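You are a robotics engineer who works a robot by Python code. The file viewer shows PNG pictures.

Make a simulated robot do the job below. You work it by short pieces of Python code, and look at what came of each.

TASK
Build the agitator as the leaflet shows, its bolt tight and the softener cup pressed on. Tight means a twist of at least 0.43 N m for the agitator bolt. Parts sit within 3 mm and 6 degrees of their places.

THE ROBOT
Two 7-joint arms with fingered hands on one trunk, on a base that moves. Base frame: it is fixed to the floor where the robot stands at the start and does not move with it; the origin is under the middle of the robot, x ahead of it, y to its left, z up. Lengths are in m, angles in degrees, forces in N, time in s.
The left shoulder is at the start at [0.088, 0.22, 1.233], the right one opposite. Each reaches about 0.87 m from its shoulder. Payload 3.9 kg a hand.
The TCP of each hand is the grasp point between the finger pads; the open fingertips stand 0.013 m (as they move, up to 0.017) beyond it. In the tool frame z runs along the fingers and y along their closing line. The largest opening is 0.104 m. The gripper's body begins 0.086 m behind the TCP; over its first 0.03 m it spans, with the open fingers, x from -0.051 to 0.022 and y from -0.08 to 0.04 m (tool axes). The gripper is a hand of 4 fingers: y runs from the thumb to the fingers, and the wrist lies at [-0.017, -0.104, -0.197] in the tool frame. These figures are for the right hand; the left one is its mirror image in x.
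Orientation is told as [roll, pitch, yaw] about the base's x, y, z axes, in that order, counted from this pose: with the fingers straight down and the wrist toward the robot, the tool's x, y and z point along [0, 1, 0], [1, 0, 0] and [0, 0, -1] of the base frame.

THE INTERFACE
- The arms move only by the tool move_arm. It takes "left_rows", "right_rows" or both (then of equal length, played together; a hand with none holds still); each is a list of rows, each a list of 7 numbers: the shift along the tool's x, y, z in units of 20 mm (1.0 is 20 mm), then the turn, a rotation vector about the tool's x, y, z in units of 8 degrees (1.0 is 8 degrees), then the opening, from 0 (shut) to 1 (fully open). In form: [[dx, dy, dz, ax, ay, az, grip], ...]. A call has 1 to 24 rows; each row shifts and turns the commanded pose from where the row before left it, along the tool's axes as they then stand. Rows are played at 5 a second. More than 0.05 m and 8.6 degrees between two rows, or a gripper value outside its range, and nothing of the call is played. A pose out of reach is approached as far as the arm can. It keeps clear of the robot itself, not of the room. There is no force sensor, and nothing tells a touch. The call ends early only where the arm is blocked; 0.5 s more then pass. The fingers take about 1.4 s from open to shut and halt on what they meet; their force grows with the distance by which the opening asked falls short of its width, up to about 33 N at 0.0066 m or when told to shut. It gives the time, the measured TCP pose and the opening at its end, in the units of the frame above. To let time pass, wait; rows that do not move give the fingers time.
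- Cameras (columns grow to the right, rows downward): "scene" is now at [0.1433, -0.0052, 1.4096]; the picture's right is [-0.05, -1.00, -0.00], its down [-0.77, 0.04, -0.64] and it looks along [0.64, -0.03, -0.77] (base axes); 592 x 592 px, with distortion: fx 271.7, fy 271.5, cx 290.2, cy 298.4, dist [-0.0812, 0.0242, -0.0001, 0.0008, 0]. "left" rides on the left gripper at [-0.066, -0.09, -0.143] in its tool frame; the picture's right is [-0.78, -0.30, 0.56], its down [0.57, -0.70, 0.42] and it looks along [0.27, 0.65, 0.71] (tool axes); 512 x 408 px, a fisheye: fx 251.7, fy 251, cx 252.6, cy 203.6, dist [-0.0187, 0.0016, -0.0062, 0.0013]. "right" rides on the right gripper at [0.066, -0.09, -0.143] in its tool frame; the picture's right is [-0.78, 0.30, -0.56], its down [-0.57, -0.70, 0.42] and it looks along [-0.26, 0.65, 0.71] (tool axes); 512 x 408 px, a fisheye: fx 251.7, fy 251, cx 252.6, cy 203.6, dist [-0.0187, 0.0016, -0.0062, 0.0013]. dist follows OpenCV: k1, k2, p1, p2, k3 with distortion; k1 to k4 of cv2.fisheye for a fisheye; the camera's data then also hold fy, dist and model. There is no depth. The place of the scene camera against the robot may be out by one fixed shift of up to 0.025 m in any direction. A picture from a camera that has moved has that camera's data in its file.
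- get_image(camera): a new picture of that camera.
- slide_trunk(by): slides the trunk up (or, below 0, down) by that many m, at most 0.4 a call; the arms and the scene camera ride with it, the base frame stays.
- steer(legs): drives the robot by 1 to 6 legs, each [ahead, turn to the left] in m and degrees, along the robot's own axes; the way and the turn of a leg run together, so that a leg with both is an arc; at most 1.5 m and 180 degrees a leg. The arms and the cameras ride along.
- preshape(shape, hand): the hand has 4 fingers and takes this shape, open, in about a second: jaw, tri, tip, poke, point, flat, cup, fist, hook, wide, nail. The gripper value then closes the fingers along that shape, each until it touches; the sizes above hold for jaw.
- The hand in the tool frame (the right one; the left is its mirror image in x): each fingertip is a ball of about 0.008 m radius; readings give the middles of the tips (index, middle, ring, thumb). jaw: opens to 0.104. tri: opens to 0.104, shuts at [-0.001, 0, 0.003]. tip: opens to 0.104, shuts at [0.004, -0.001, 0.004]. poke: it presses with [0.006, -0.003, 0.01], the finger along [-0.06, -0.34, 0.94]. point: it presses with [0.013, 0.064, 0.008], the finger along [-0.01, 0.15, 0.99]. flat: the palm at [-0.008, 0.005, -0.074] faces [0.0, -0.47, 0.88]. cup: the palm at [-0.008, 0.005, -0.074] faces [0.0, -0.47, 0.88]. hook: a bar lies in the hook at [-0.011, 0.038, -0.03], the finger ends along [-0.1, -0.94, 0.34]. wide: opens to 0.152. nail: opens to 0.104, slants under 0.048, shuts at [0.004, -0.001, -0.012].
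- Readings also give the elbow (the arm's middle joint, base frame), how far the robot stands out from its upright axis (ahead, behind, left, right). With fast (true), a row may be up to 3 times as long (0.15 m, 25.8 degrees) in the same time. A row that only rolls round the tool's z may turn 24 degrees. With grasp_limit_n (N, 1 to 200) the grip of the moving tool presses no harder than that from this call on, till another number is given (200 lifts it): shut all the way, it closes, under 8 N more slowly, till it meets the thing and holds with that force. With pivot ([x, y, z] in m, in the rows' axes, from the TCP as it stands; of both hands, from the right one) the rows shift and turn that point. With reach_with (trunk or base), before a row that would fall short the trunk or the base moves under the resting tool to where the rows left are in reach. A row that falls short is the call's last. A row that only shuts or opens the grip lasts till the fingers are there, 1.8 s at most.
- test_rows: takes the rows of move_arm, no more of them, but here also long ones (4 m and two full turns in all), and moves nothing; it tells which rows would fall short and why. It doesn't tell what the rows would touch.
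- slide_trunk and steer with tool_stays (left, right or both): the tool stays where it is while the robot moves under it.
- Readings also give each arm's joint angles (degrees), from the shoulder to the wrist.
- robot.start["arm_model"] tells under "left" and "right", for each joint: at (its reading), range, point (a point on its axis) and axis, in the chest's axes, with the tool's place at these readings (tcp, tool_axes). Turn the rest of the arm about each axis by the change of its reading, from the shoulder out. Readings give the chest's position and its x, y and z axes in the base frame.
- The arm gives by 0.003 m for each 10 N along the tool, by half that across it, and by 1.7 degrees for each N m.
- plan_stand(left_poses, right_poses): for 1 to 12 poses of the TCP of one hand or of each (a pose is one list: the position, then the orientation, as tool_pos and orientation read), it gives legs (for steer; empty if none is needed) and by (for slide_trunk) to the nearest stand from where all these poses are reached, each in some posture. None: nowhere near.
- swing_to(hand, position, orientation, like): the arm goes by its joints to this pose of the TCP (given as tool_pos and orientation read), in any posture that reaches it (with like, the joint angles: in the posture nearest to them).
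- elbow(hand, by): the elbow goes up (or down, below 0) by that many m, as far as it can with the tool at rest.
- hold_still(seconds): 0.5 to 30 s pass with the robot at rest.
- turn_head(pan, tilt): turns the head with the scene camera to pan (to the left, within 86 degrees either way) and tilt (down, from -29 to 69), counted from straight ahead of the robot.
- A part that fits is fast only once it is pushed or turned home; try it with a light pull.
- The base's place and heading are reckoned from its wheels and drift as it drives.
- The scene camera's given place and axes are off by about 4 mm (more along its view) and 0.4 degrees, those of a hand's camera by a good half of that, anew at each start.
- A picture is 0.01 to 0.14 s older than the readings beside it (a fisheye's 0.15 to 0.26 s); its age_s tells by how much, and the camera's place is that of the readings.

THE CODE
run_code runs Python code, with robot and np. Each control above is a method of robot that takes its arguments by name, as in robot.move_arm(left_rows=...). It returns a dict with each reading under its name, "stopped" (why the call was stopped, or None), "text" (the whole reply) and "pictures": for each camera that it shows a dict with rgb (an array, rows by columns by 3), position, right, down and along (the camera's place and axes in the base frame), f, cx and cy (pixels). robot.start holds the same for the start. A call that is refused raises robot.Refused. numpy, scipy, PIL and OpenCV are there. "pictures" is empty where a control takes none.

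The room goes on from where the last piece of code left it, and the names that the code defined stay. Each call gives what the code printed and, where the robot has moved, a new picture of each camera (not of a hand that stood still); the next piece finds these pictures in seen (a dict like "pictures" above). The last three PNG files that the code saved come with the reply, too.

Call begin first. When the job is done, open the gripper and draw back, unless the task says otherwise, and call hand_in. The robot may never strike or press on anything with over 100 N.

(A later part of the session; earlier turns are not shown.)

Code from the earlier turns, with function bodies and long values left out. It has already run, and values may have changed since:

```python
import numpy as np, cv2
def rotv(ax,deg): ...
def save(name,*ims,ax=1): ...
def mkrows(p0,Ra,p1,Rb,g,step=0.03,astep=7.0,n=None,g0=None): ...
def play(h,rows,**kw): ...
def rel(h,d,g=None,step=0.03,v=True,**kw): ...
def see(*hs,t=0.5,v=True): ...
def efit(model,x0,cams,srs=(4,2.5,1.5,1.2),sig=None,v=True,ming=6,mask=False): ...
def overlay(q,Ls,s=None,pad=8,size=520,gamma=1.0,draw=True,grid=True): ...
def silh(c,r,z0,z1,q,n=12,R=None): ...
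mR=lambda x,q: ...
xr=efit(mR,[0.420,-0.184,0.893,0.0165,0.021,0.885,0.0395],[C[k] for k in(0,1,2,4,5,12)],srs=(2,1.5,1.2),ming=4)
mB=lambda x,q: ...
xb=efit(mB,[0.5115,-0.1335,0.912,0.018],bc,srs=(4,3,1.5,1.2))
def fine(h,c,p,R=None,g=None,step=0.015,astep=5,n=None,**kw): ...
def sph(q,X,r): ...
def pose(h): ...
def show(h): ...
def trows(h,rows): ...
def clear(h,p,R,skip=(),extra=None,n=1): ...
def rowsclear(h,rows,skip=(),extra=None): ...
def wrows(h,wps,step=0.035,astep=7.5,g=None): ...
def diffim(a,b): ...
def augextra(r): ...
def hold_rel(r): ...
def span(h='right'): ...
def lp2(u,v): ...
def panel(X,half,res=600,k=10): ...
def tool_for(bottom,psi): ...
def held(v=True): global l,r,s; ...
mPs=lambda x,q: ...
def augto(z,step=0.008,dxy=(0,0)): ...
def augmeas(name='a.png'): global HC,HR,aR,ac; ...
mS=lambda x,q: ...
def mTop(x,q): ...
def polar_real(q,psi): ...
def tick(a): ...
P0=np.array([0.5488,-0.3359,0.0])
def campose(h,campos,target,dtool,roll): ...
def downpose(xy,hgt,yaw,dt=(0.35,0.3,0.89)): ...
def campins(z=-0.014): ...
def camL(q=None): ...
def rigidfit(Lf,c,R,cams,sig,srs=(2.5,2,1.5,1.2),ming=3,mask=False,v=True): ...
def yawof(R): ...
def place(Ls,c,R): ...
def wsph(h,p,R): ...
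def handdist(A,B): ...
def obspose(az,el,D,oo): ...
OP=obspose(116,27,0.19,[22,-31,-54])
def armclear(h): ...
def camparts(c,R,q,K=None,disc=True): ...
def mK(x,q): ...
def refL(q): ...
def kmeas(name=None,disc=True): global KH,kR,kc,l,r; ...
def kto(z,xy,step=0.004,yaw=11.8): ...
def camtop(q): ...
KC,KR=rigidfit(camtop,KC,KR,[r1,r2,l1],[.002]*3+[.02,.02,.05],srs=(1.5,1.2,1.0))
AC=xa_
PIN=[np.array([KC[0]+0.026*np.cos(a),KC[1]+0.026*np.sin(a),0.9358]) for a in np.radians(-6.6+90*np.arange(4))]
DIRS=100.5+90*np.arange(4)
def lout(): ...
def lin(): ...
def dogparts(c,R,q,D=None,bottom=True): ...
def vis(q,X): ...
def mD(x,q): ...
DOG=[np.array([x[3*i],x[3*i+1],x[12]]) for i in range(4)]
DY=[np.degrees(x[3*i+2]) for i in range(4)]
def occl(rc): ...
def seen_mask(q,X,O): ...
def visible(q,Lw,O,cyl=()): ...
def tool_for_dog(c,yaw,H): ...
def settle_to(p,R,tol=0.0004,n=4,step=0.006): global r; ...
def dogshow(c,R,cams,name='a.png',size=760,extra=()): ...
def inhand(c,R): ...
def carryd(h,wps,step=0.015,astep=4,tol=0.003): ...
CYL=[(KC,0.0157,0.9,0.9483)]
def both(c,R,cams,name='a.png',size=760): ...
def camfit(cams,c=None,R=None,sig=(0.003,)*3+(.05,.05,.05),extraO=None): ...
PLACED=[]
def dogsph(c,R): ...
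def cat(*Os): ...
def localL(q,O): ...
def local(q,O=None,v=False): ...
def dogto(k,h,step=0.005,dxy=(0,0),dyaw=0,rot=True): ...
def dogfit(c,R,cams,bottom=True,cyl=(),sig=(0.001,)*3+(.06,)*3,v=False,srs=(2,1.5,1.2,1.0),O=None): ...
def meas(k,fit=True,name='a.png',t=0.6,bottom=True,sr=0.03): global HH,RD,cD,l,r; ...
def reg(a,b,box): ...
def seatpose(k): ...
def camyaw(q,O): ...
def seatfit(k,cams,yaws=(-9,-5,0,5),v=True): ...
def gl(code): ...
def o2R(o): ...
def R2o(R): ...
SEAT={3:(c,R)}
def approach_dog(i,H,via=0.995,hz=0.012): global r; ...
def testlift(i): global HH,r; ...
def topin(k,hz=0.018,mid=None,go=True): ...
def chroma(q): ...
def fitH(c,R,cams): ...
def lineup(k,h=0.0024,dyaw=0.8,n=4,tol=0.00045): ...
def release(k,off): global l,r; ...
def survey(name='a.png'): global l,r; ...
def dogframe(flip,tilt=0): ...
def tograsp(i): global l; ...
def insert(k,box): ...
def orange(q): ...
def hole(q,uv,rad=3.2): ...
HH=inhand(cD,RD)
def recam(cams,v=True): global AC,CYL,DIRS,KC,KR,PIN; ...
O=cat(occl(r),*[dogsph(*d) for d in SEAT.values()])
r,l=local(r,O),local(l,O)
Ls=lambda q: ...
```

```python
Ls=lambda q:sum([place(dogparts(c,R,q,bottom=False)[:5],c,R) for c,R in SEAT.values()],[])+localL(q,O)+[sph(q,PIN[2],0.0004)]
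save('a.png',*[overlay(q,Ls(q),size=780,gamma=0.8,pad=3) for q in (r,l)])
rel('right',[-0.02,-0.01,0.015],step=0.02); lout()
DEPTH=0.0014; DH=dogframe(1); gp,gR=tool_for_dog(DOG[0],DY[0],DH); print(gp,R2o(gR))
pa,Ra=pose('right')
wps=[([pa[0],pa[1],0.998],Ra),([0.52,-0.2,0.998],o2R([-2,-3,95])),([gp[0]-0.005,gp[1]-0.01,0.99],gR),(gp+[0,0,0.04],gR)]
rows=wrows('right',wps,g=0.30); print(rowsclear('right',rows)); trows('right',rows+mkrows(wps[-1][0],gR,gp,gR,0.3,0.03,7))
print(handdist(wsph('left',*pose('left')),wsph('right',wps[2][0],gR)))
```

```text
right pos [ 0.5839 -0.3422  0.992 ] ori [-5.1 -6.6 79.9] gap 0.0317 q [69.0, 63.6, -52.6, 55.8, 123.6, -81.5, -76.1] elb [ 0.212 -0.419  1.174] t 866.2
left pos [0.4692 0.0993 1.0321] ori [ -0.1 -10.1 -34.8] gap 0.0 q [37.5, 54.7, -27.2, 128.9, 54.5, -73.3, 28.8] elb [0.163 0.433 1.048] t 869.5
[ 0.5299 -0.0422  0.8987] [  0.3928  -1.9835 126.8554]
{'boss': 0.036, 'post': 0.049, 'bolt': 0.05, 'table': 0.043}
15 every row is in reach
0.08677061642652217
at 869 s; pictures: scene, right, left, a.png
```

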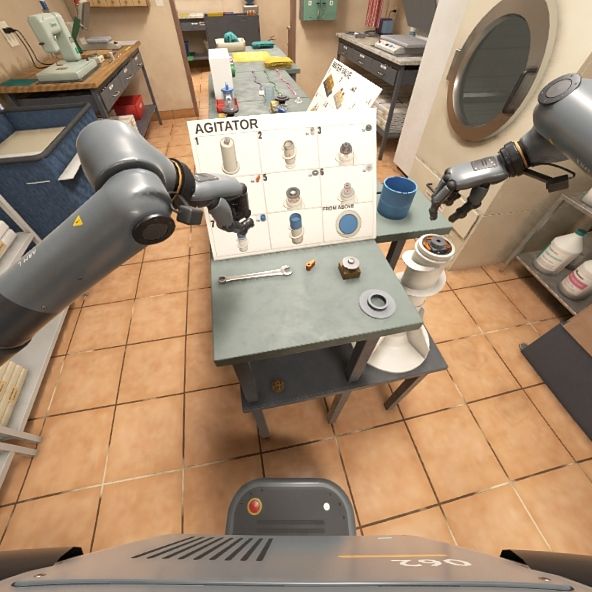

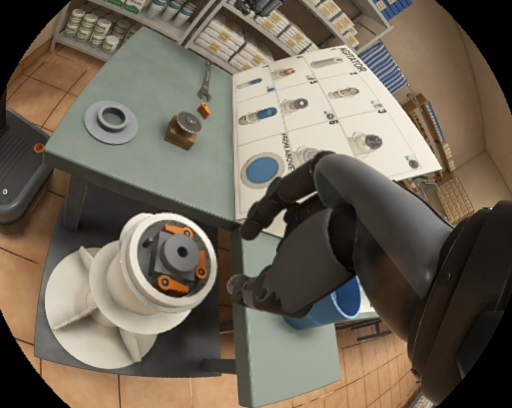

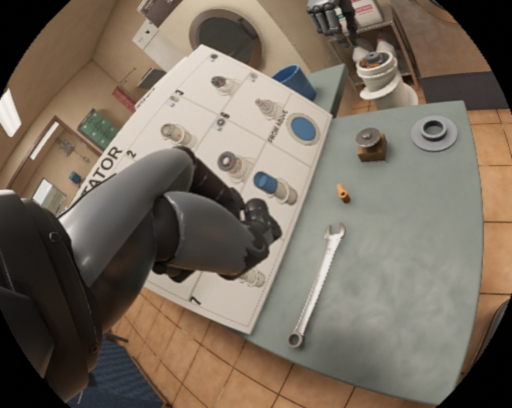

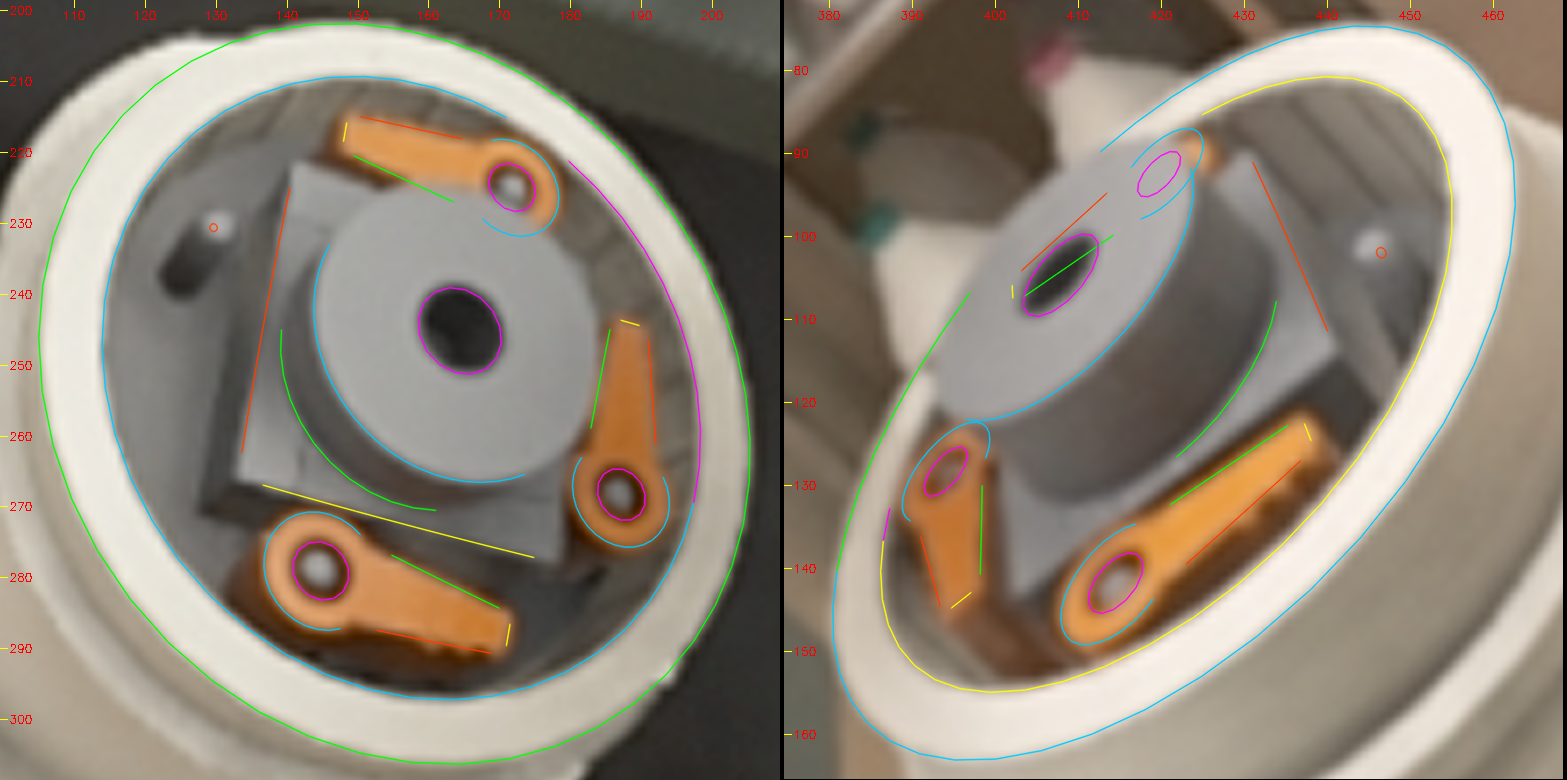

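```python
for w in wps:
    play('right',wrows('right',[w],g=0.30)); show('right'); a_=armclear('right'); print(a_)
    if a_[1]<0.035: raise RuntimeError('arm close')
r=see('right',t=1.0); settle_to(gp+[0,0,0.014],gR,n=1,step=0.01); print(armclear('right')); l=see('left',t=0)
dogshow(DOG[0],rotv([0,0,1],DY[0]),[r,l])
```

```text
right pos [ 0.585  -0.3412  0.9974] ori [-5.  -6.6 79.8] gap 0.033 q [69.4, 63.7, -52.4, 55.8, 123.5, -82.0, -75.7] elb [ 0.215 -0.421  1.173] t 870.2
('boss', 0.208)
right pos [ 0.5191 -0.2008  0.997 ] ori [-1.9 -2.9 94.7] gap 0.033 q [71.1, 66.7, -58.3, 84.2, 125.7, -76.6, -65.3] elb [ 0.207 -0.428  1.185] t 871.6
('boss', 0.191)
right pos [ 0.524  -0.0519  0.9911] ori [  0.5  -2.  127. ] gap 0.033 q [81.6, 34.0, -58.3, 57.9, 120.1, -96.7, -82.8] elb [ 0.288 -0.283  1.169] t 873.2
('leaflet', 0.105)
right pos [ 0.531  -0.0404  0.9389] ori [  0.4  -2.  127. ] gap 0.033 q [80.5, 29.7, -62.0, 52.4, 119.4, -93.4, -87.3] elb [ 0.29  -0.263  1.153] t 874.0
('leaflet', 0.07)
[right #338] n=6 res=0.09 corr mm [-0.3  0.5  0.4] yaw 0.01 sd [0.21 0.29 0.27] tool [ 0.5303 -0.0393  0.9389] [  0.37  -2.03 126.89]
settled, err mm [ 0.17 -0.75 -0.72] deg [ 0.04 -0.02  0.11] sd [0.2  0.3  0.24]
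('leaflet', 0.058)
[left #340] n=36 res=0.10 corr mm [0.  0.3 1. ] yaw 0.06 sd [0.21 0.15 0.13] tool [0.4698 0.0992 1.0329] [ -0.08  -9.83 -34.79]
at 876 s; pictures: scene, right, a.png
```

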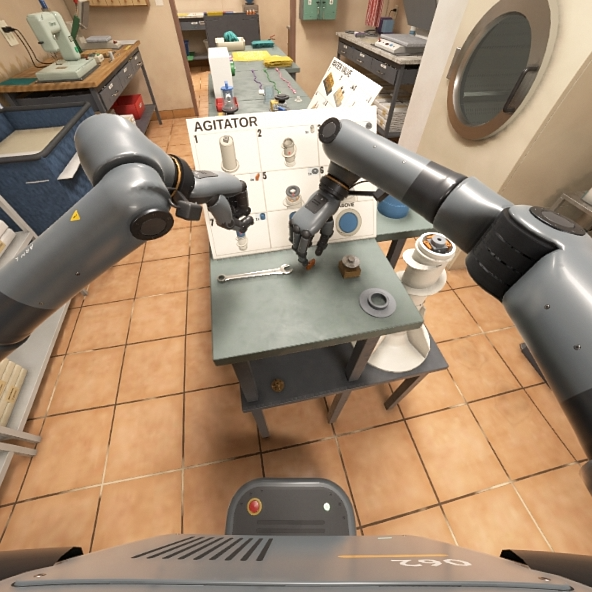

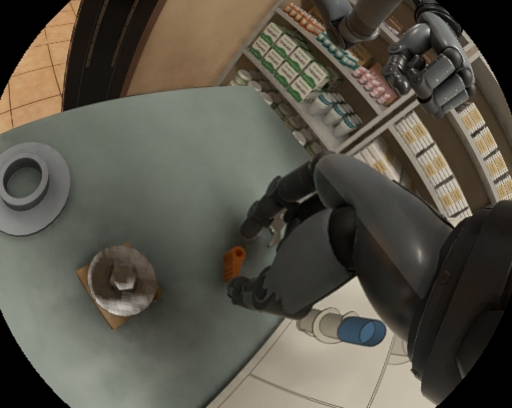

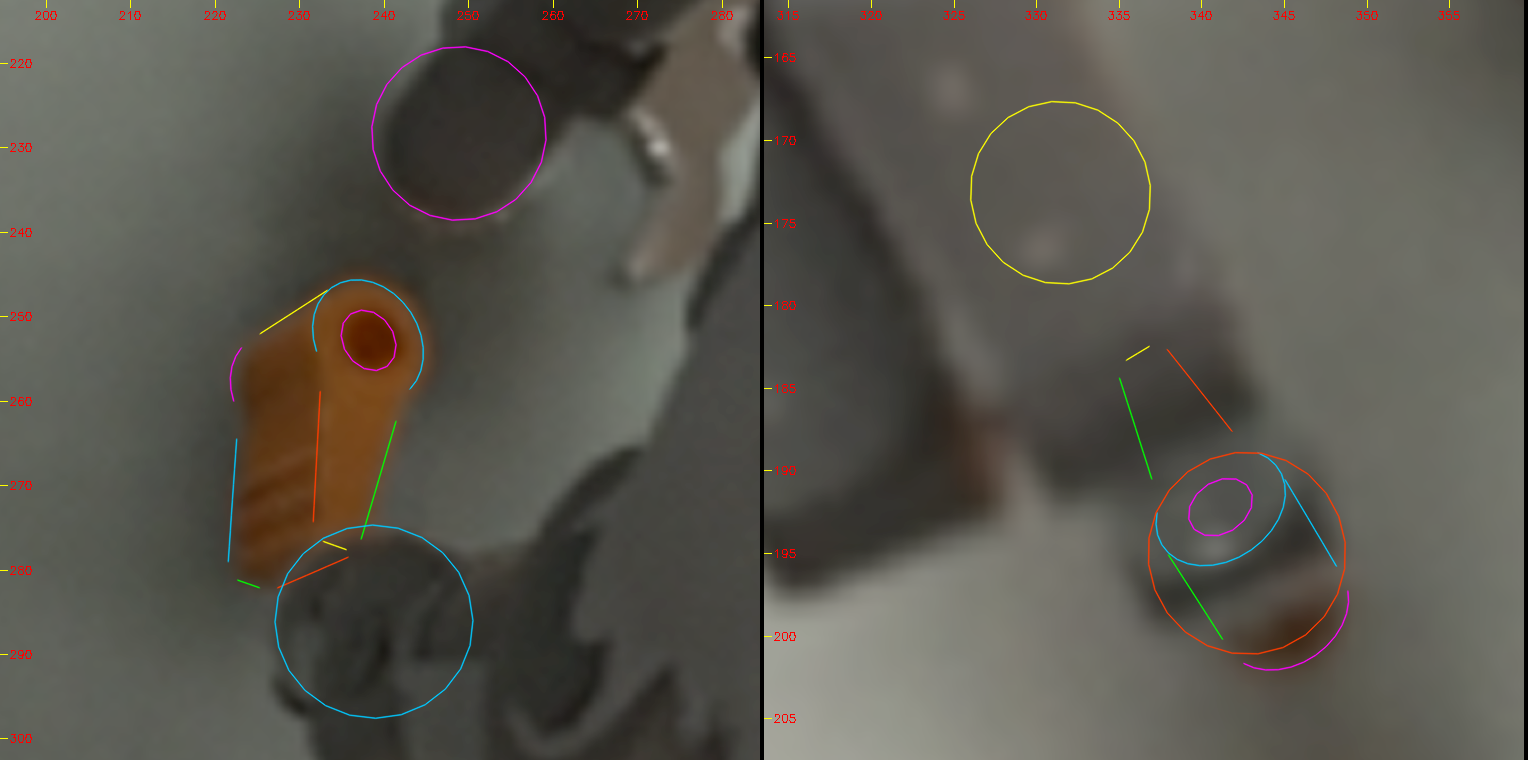

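```python
tograsp(0); print(armclear('right')); s=see('scene',t=0,v=False); dogshow(DOG[0],rotv([0,0,1],DY[0]),[r,s])
```

```text
settled, err mm [ 0.3  -0.06  1.05] deg [0.06 0.02 0.05] sd [0.25 0.42 0.32]
settled, err mm [ 1.93  0.07 -0.62] deg [0.03 0.06 0.01] sd [0.6 0.6 0.6]
t 883.5 gap 0.033 tips mm [[8.8, 22.9, 4.2], [-11.8, -4.6, -45.5], [-29.2, -7.6, -53.2], [0.3, -24.1, 3.1]]
closed balls in dog frame mm [array([-11.1,   1.3,  -2. ]), array([28.6,  1.3, -2. ])]
('leaflet', 0.052)
at 884 s; pictures: scene, right, a.png
```

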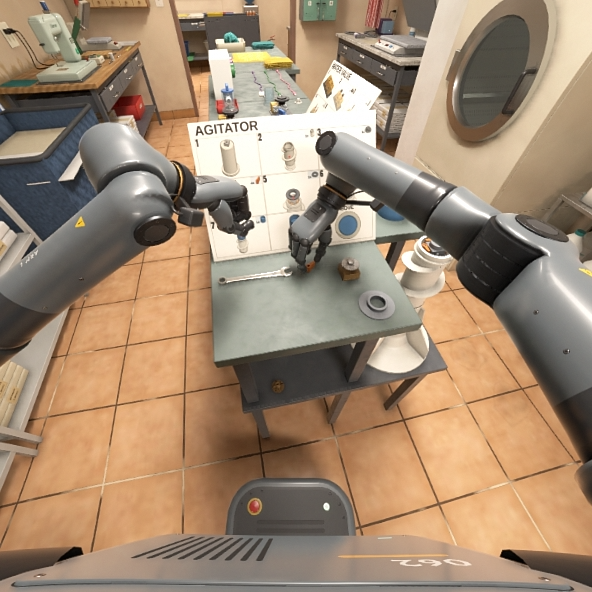

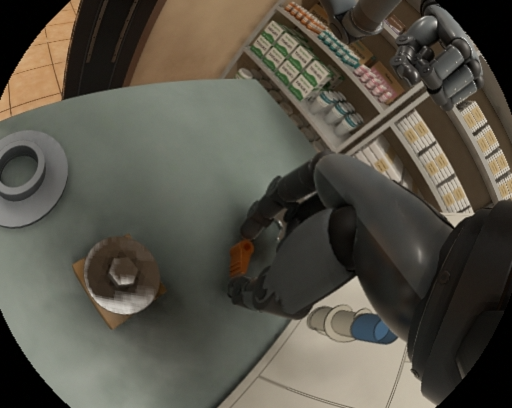

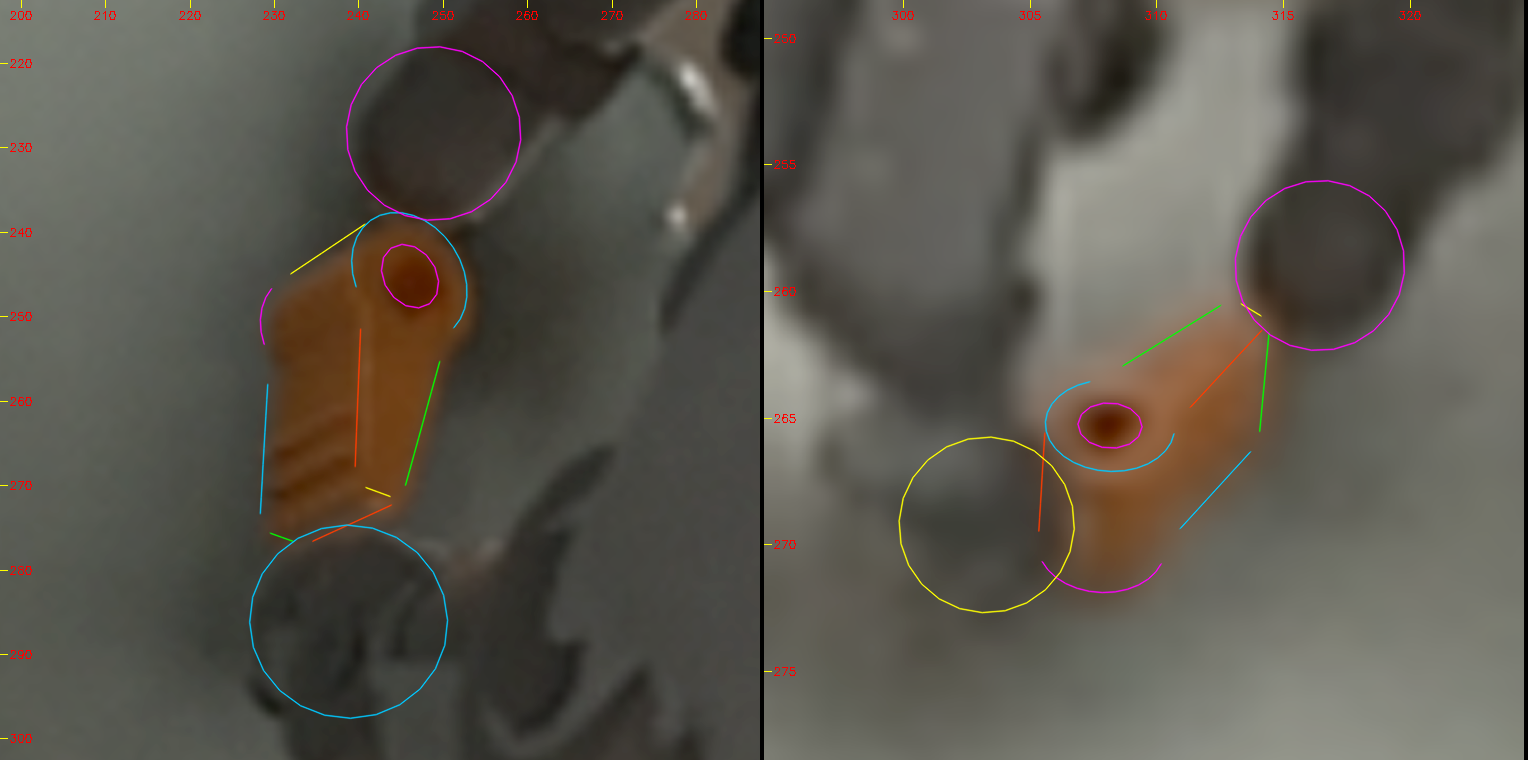

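```python
print(xb,xr)
def tfix(q,v=True):
    O=occl(q); Rd=rotv([0,0,1],DY[0])
    L0=visible(q,place(dogparts(DOG[0],Rd,q)[:5],DOG[0],Rd),O)+list(mB(xb,q))+list(mR(xr,q))
    x=efit(lambda x,qq:[L+x for L in L0],[0,0,0],[q],srs=(3,2,1.5,1.2),sig=(0.0008,)*3,v=v,ming=3)
    q=dict(q); q['position']=q['position']-x; q['tp']=q['tp']-x; q['L0']=L0; return q
r=tfix(r); print(((r['tp']-gp)*1000).round(2))
save('a.png',overlay(r,r['L0'],size=1000,gamma=0.6))
```

```text
[ 0.5116 -0.1346  0.9142  0.02  ] [ 0.4196 -0.1842  0.892   0.0169  0.0214  0.8842  0.039 ]
fit [ 0.0015  0.0003 -0.0005] sd*1000 [0.06 0.05 0.12] n 192 / 245 med 0.3
[ 0.43 -0.2  -0.08]
at 884 s; pictures: a.png
```

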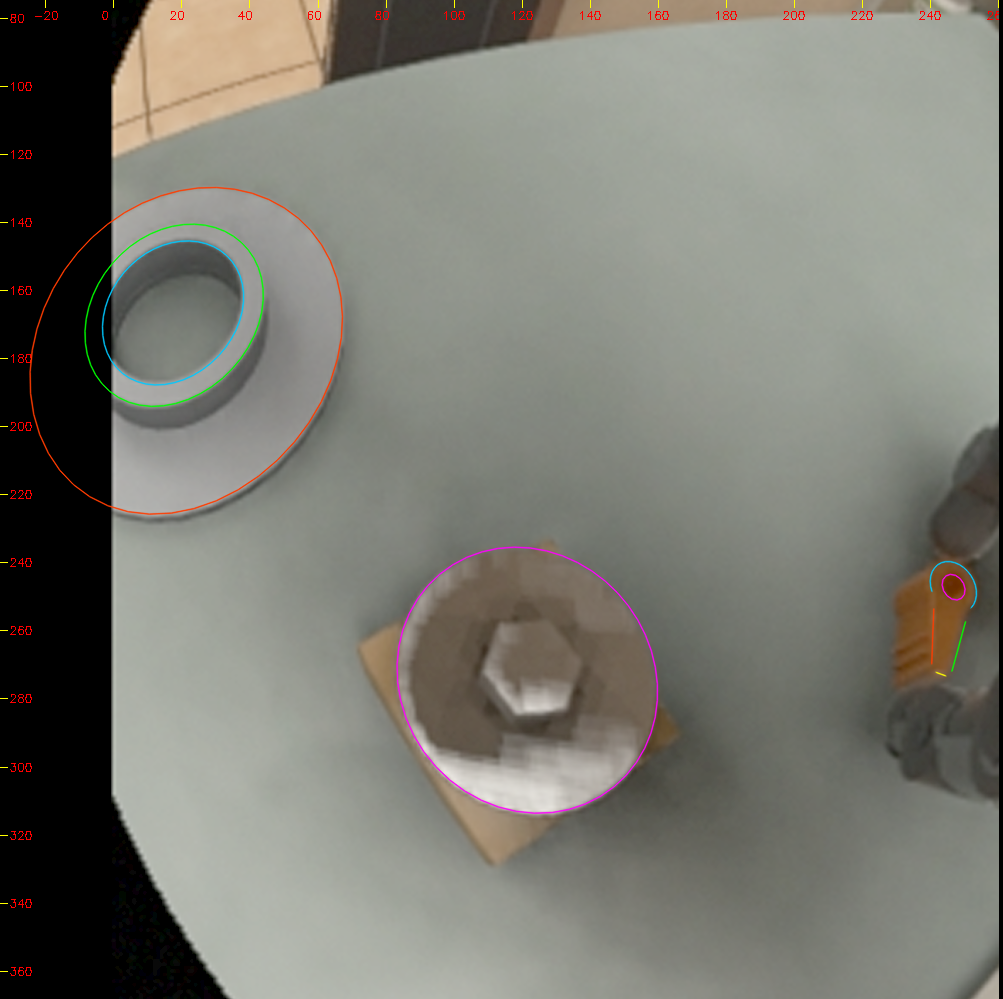

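```python
testlift(0)
```

```text
right gap 0.0278 tips [[0.0095, 0.0189, 0.0037], [-0.0112, -0.0042, -0.0473], [-0.0299, -0.0076, -0.0556], [-0.0005, -0.0198, 0.0017]]
[right #349] n=2 res=0.00 corr mm [0. 0. 0.] yaw 0.0 sd [0.6 0.6 0.6] tool [ 0.532  -0.0422  0.8982] [  0.41  -2.02 126.86]
t 885.4 gap 0.0258 tips mm [[7.6, 19.3, 4.5], [-10.4, -4.3, -51.2], [-30.6, -6.9, -58.4], [0.0, -20.7, 3.4]]
[right #350] n=3 res=0.02 corr mm [-0.5  0.6  0.4] yaw 0.01 sd [0.24 0.41 0.32] tool [ 0.5314 -0.0427  0.9031] [  0.44  -2.02 126.9 ]
t 888.7 gap 0.025 tips mm [[7.6, 19.3, 4.5], [-10.4, -4.3, -51.2], [-30.6, -6.9, -58.4], [0.0, -20.7, 3.4]]
at 889 s; pictures: scene, right, a.png
```

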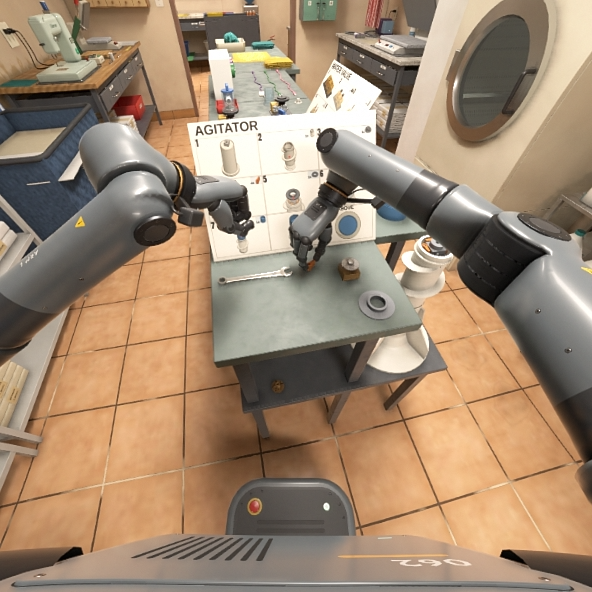

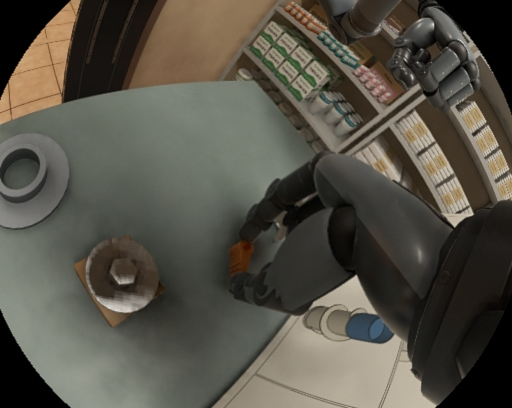

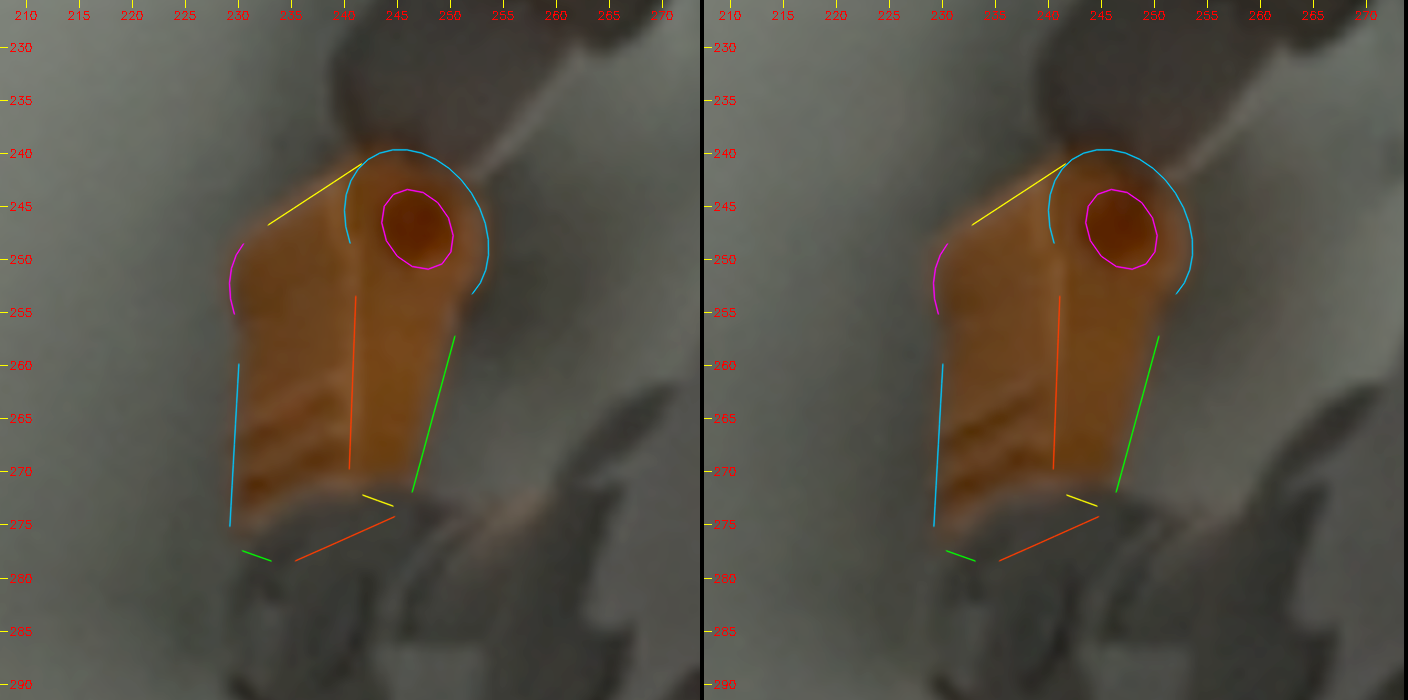

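```python
pT,RT=tool_for_dog([PIN[2][0],PIN[2][1],0.9358+0.016+0.018],DIRS[2],HH); print(pT,R2o(RT))
pa,Ra=pose('right')
wps=[([pa[0]-0.002,pa[1],0.94],Ra),([pa[0]-0.01,pa[1]-0.01,0.988],Ra),([0.52,-0.19,0.988],o2R([0,-2,100])),([pT[0],pT[1],0.988],RT),(pT,RT)]
rows=wrows('right',wps,step=0.03); print(rowsclear('right',rows,skip=('table','boss','auger','post'))); trows('right',rows)
print(handdist(wsph('left',*OP),wsph('right',pT,RT)))
carryd('right',wps,step=0.012,astep=3); print(armclear('right'))
lin(); meas(2,t=1.0,sr=0.05)
```

```text
[ 0.5282 -0.3389  0.972 ] [ 0.4216 -2.0398 87.2438]
{'bolt': 0.041, 'ring': 0.131, 'side': 0.142}
15 every row is in reach
0.06476296538482434
at [0.529, -0.0423, 0.9398] [0.5, -2.0, 126.9] tips [[9.2, 19.3, 3.6], [0.4, -20.4, 1.7]] d 40.7 q [79.1, 29.8, -59.5, 53.3, 117.2, -94.3, -86.6] elb [0.2894, -0.2655, 1.1501]
at [0.5216, -0.0523, 0.9889] [0.5, -2.0, 126.9] tips [[9.2, 19.3, 3.6], [0.4, -20.4, 1.7]] d 40.7 q [80.9, 34.6, -57.8, 59.1, 119.7, -96.5, -82.4] elb [0.2876, -0.286, 1.1685]
at [0.5197, -0.1896, 0.9878] [0.2, -1.8, 100.5] tips [[9.2, 19.3, 3.6], [0.4, -20.4, 1.7]] d 40.7 q [70.4, 60.4, -54.6, 78.7, 122.3, -84.2, -67.5] elb [0.2241, -0.4085, 1.1641]
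at [0.5276, -0.3379, 0.9896] [0.3, -2.3, 87.4] tips [[9.2, 19.3, 3.6], [0.4, -20.4, 1.7]] d 40.7 q [65.1, 69.7, -50.7, 68.4, 123.9, -87.8, -73.5] elb [0.187, -0.4432, 1.1729]
at [0.5275, -0.3387, 0.9715] [0.2, -1.6, 86.8] tips [[9.2, 19.3, 3.6], [0.4, -20.4, 1.7]] d 40.7 q [63.4, 69.5, -51.0, 69.2, 123.1, -85.9, -73.8] elb [0.1864, -0.4449, 1.1672]
('boss', 0.188)
left pos [ 0.6482 -0.225   0.9746] ori [ 21.7 -30.9 -53.6] gap 0.0 q [65.9, 0.9, -55.2, 54.9, 8.1, -30.7, 30.6] elb [0.259 0.15  1.047] t 901.7
('bolt', 0.114)
rigid: bottom-pin [-1.13  0.15 16.98]
in-hand change mm [-0.49  0.39 -0.4 ] deg [-0.  -1.8  0.5]
loc [0.1 1.  0.2] [-0.1  0.1  0.2]
hole bottom - pin tip mm [-1.11  0.54 16.6 ] axis [-0.036  0.006  0.999] yaw err 0.0 balls z [0.9681, 0.9688]
t 902.7 gap 0.0261 tips mm [[9.2, 19.3, 3.6], [-10.4, -4.3, -51.2], [-30.6, -6.9, -58.4], [0.4, -20.4, 1.7]]
at 903 s; pictures: scene, right, left, a.png
```

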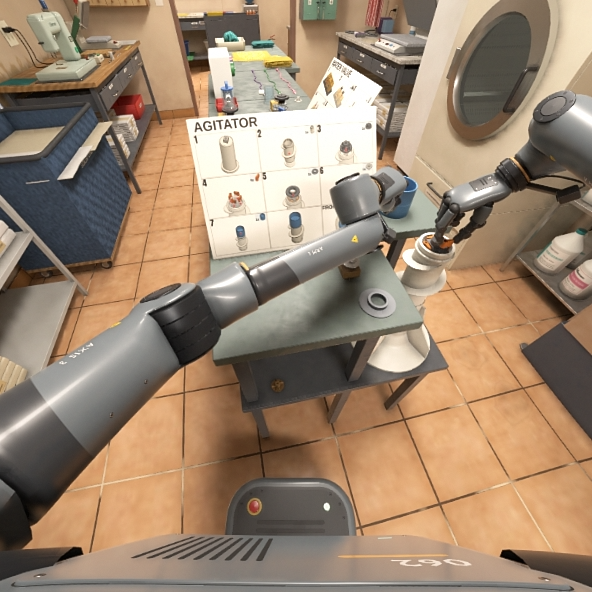

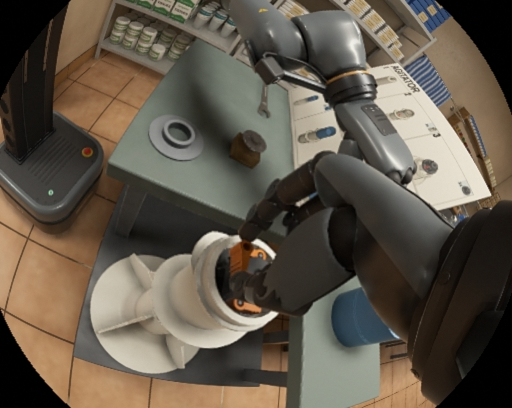

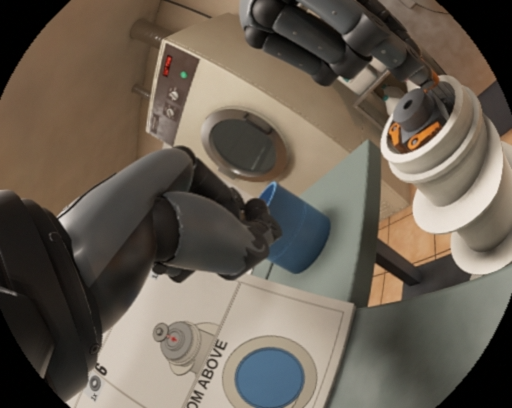

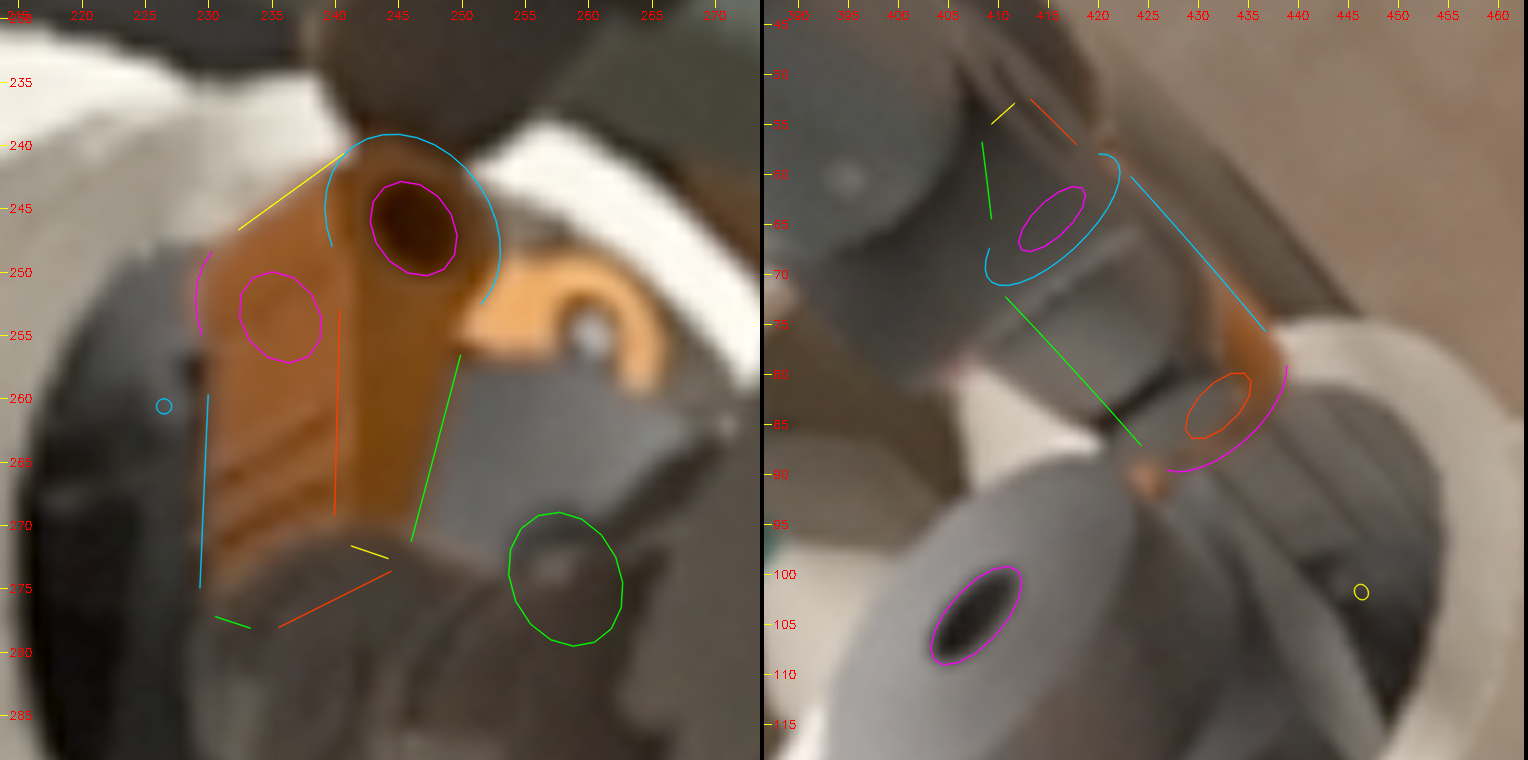

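```python
def orbit(a,p=None,R=None):
    p=OP[0] if p is None else p; R=OP[1] if R is None else R; Rz=rotv([0,0,1],a); c_=np.array([P0[0],P0[1],0]); return c_+Rz@(p-c_),Rz@R
for a in (20,35,45):
    w=orbit(a); print(a,w[0],R2o(w[1]),clear('left',*w),handdist(wsph('left',*w),wsph('right',*pose('right'))))
rows=wrows('left',[orbit(12),orbit(24),orbit(36)]); print(rowsclear('left',rows)); trows('left',rows)
play('left',rows); show('left'); print(armclear('left')); meas(2,t=1.0,sr=0.05)
```

```text
20 [ 0.6034 -0.1971  0.9768] [ 22. -31. -34.] ('bolt', 0.063) 0.06756078631513253
35 [ 0.5656 -0.1877  0.9768] [ 22. -31. -19.] ('bolt', 0.063) 0.06501944959559788
45 [ 0.5396 -0.1871  0.9768] [ 22. -31.  -9.] ('bolt', 0.072) 0.059529736685498304
{'leaflet': 0.038, 'bolt': 0.062}
6 every row is in reach
left pos [ 0.5638 -0.188   0.9758] ori [ 21.6 -31.3 -17.8] gap 0.0 q [62.7, -2.7, -64.1, 68.6, -14.9, -78.1, 63.4] elb [0.242 0.137 1.026] t 904.3
('table', 0.099)
rigid: bottom-pin [-1.16  0.62 16.59]
in-hand change mm [-0.07 -0.11  0.24] deg [0.5 0.1 0.1]
loc [0.  1.  0.2] [ 0.4  0.1 -0.3]
hole bottom - pin tip mm [-1.24  0.66 16.83] axis [-0.035 -0.003  0.999] yaw err 0.1 balls z [0.9681, 0.9688]
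t 905.3 gap 0.0261 tips mm [[9.2, 19.3, 3.6], [-10.4, -4.3, -51.2], [-30.6, -6.9, -58.4], [0.4, -20.4, 1.7]]
at 905 s; pictures: scene, left, a.png
```

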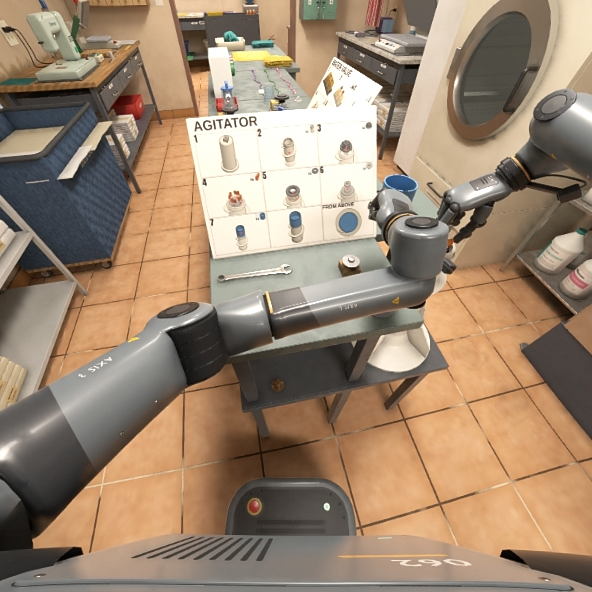

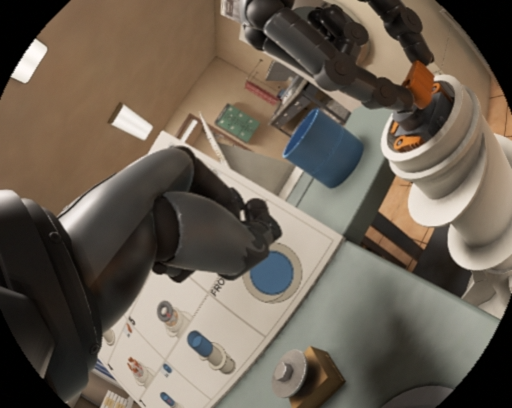

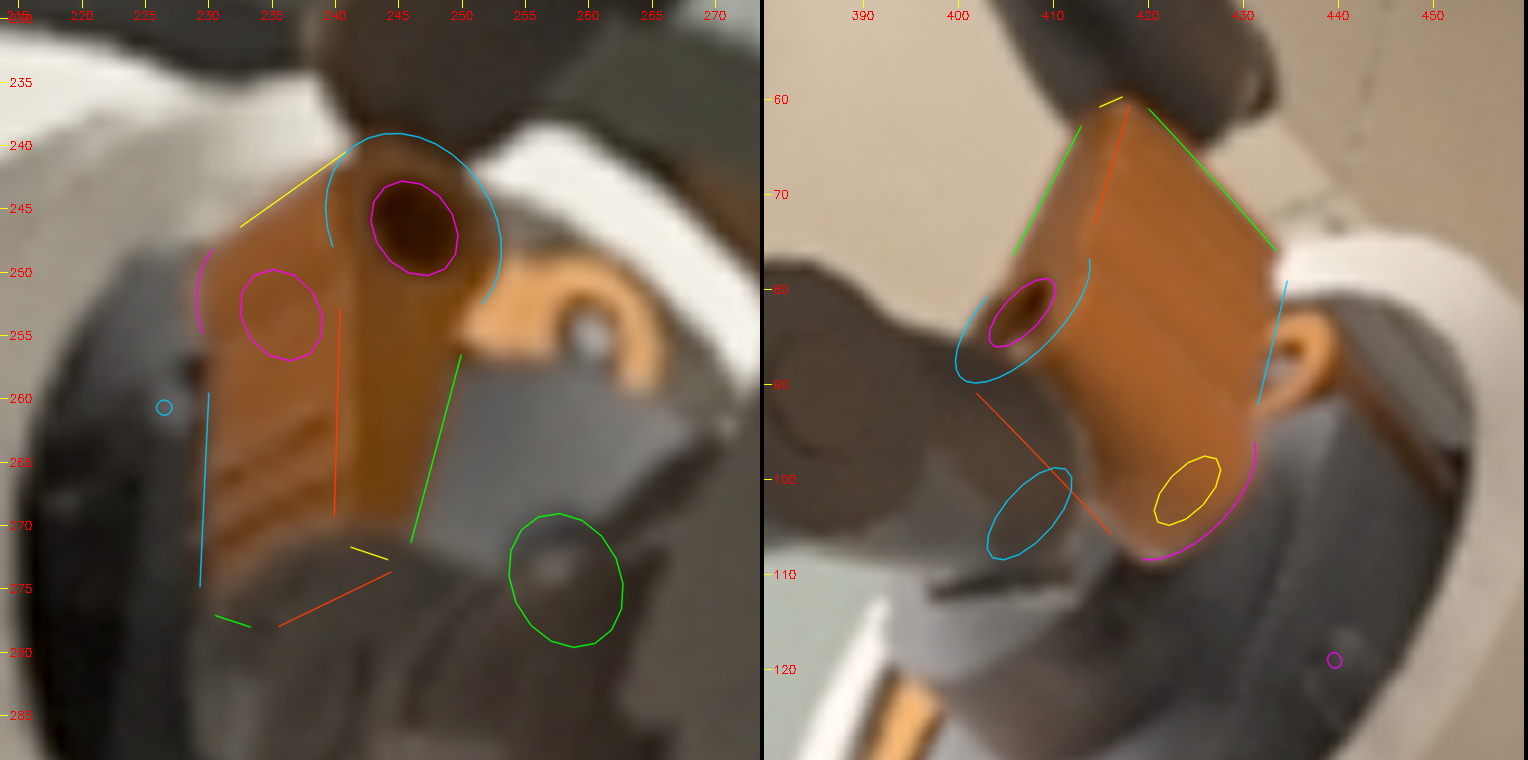

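```python
dogto(2,0.005,dyaw=1.5); meas(2,name='b.png'); lineup(2,h=0.003,dyaw=1.5,tol=0.0004)
```

```text
rigid: bottom-pin [-0.13  0.98  4.07]
in-hand change mm [-0.09 -0.1   0.36] deg [-2.3  0.7  0.5]
loc [0.6 0.9 0.1] [ 0.4  0.  -0.3]
hole bottom - pin tip mm [-0.42  0.23  4.44] axis [0.015 0.035 0.999] yaw err 2.4 balls z [0.9555, 0.9558]
t 906.9 gap 0.0261 tips mm [[9.2, 19.3, 3.6], [-10.4, -4.3, -51.2], [-30.6, -6.9, -58.4], [0.4, -20.4, 1.7]]
rigid: bottom-pin [ 0.55 -0.87  2.79]
in-hand change mm [ 0.06  0.31 -0.09] deg [-0.3  0.3 -0.2]
loc [0.3 0.8 0.3] [ 0.3  0.1 -0.2]
hole bottom - pin tip mm [ 0.52 -0.66  2.7 ] axis [0.012 0.014 1.   ] yaw err 1.1 balls z [0.9541, 0.9535]
t 908.1 gap 0.0261 tips mm [[9.2, 19.3, 3.6], [-10.4, -4.3, -51.2], [-30.6, -6.9, -58.4], [0.4, -20.4, 1.7]]
rigid: bottom-pin [-0.28  0.19  2.27]
in-hand change mm [-0.1  -0.15  0.07] deg [ 0.  -0.5  0.1]
loc [0.8 0.9 0.4] [ 0.4  0.1 -0.2]
hole bottom - pin tip mm [-0.24  0.05  2.34] axis [0.004 0.014 1.   ] yaw err 1.3 balls z [0.9537, 0.953]
t 909.1 gap 0.0261 tips mm [[9.2, 19.3, 3.6], [-10.4, -4.3, -51.2], [-30.6, -6.9, -58.4], [0.4, -20.4, 1.7]]
at 909 s; pictures: scene, right, b.png, a.png
```

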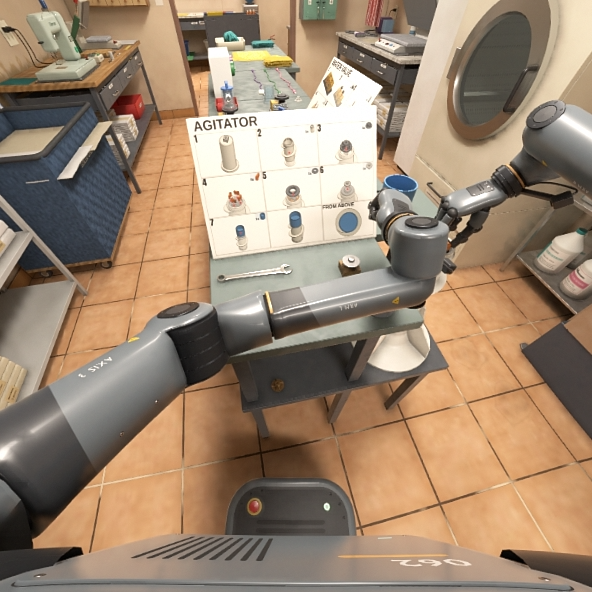

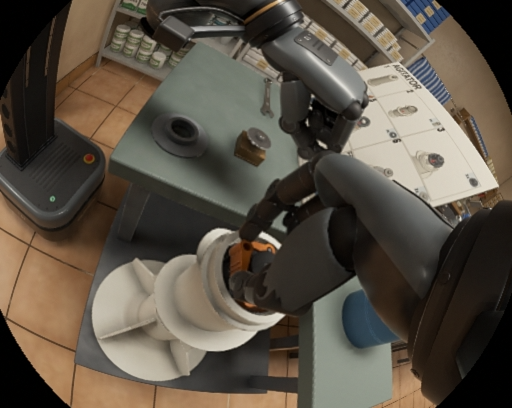

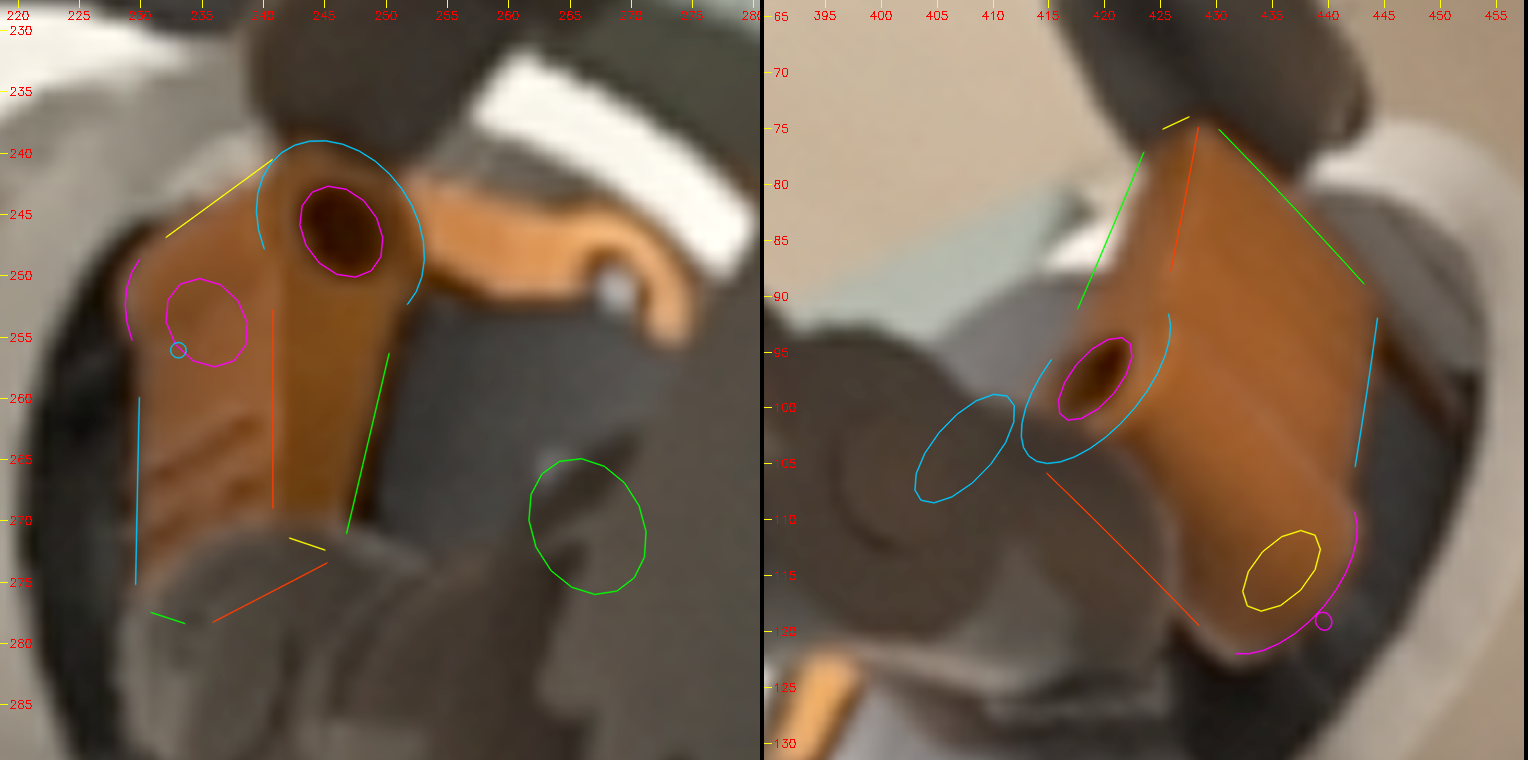

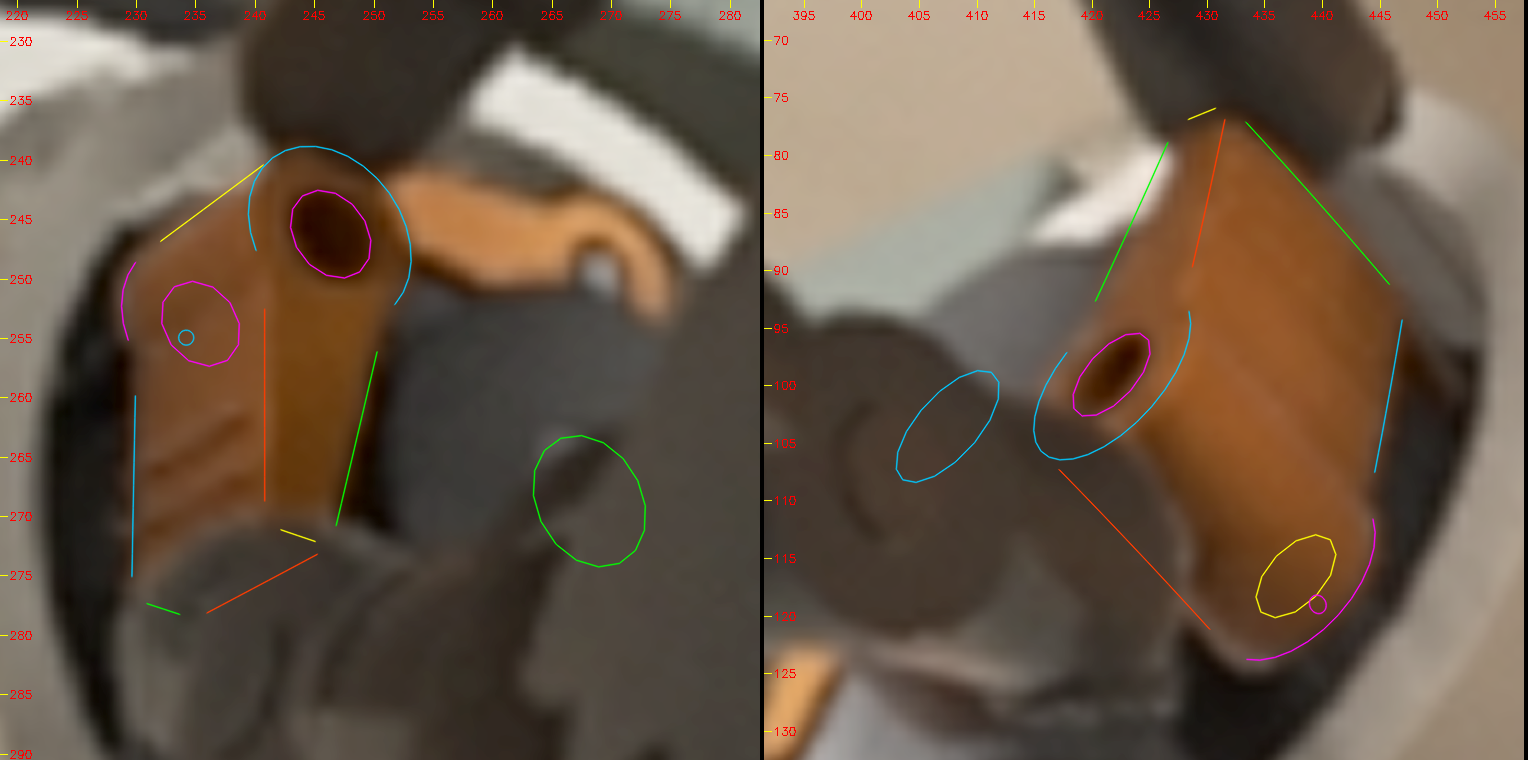

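```python
qa=r; dogto(2,0.0,step=0.001,rot=False,dxy=(-0.0002,0)); meas(2); print(reg(qa,r,(240,240,253,253)))
```

```text
rigid: bottom-pin [-0.08 -0.24  1.32]
in-hand change mm [ 0.14  0.08 -0.18] deg [-0.   0.2 -0. ]
loc [0.6 0.9 0.3] [ 0.2  0.1 -0.1]
hole bottom - pin tip mm [-0.01 -0.16  1.14] axis [0.009 0.015 1.   ] yaw err 1.2 balls z [0.9527, 0.952]
t 910.4 gap 0.0261 tips mm [[9.2, 19.3, 3.6], [-10.4, -4.3, -51.2], [-30.6, -6.9, -58.4], [0.4, -20.4, 1.7]]
(0.125, 0.0, 0.99)
at 910 s; pictures: scene, a.png
```

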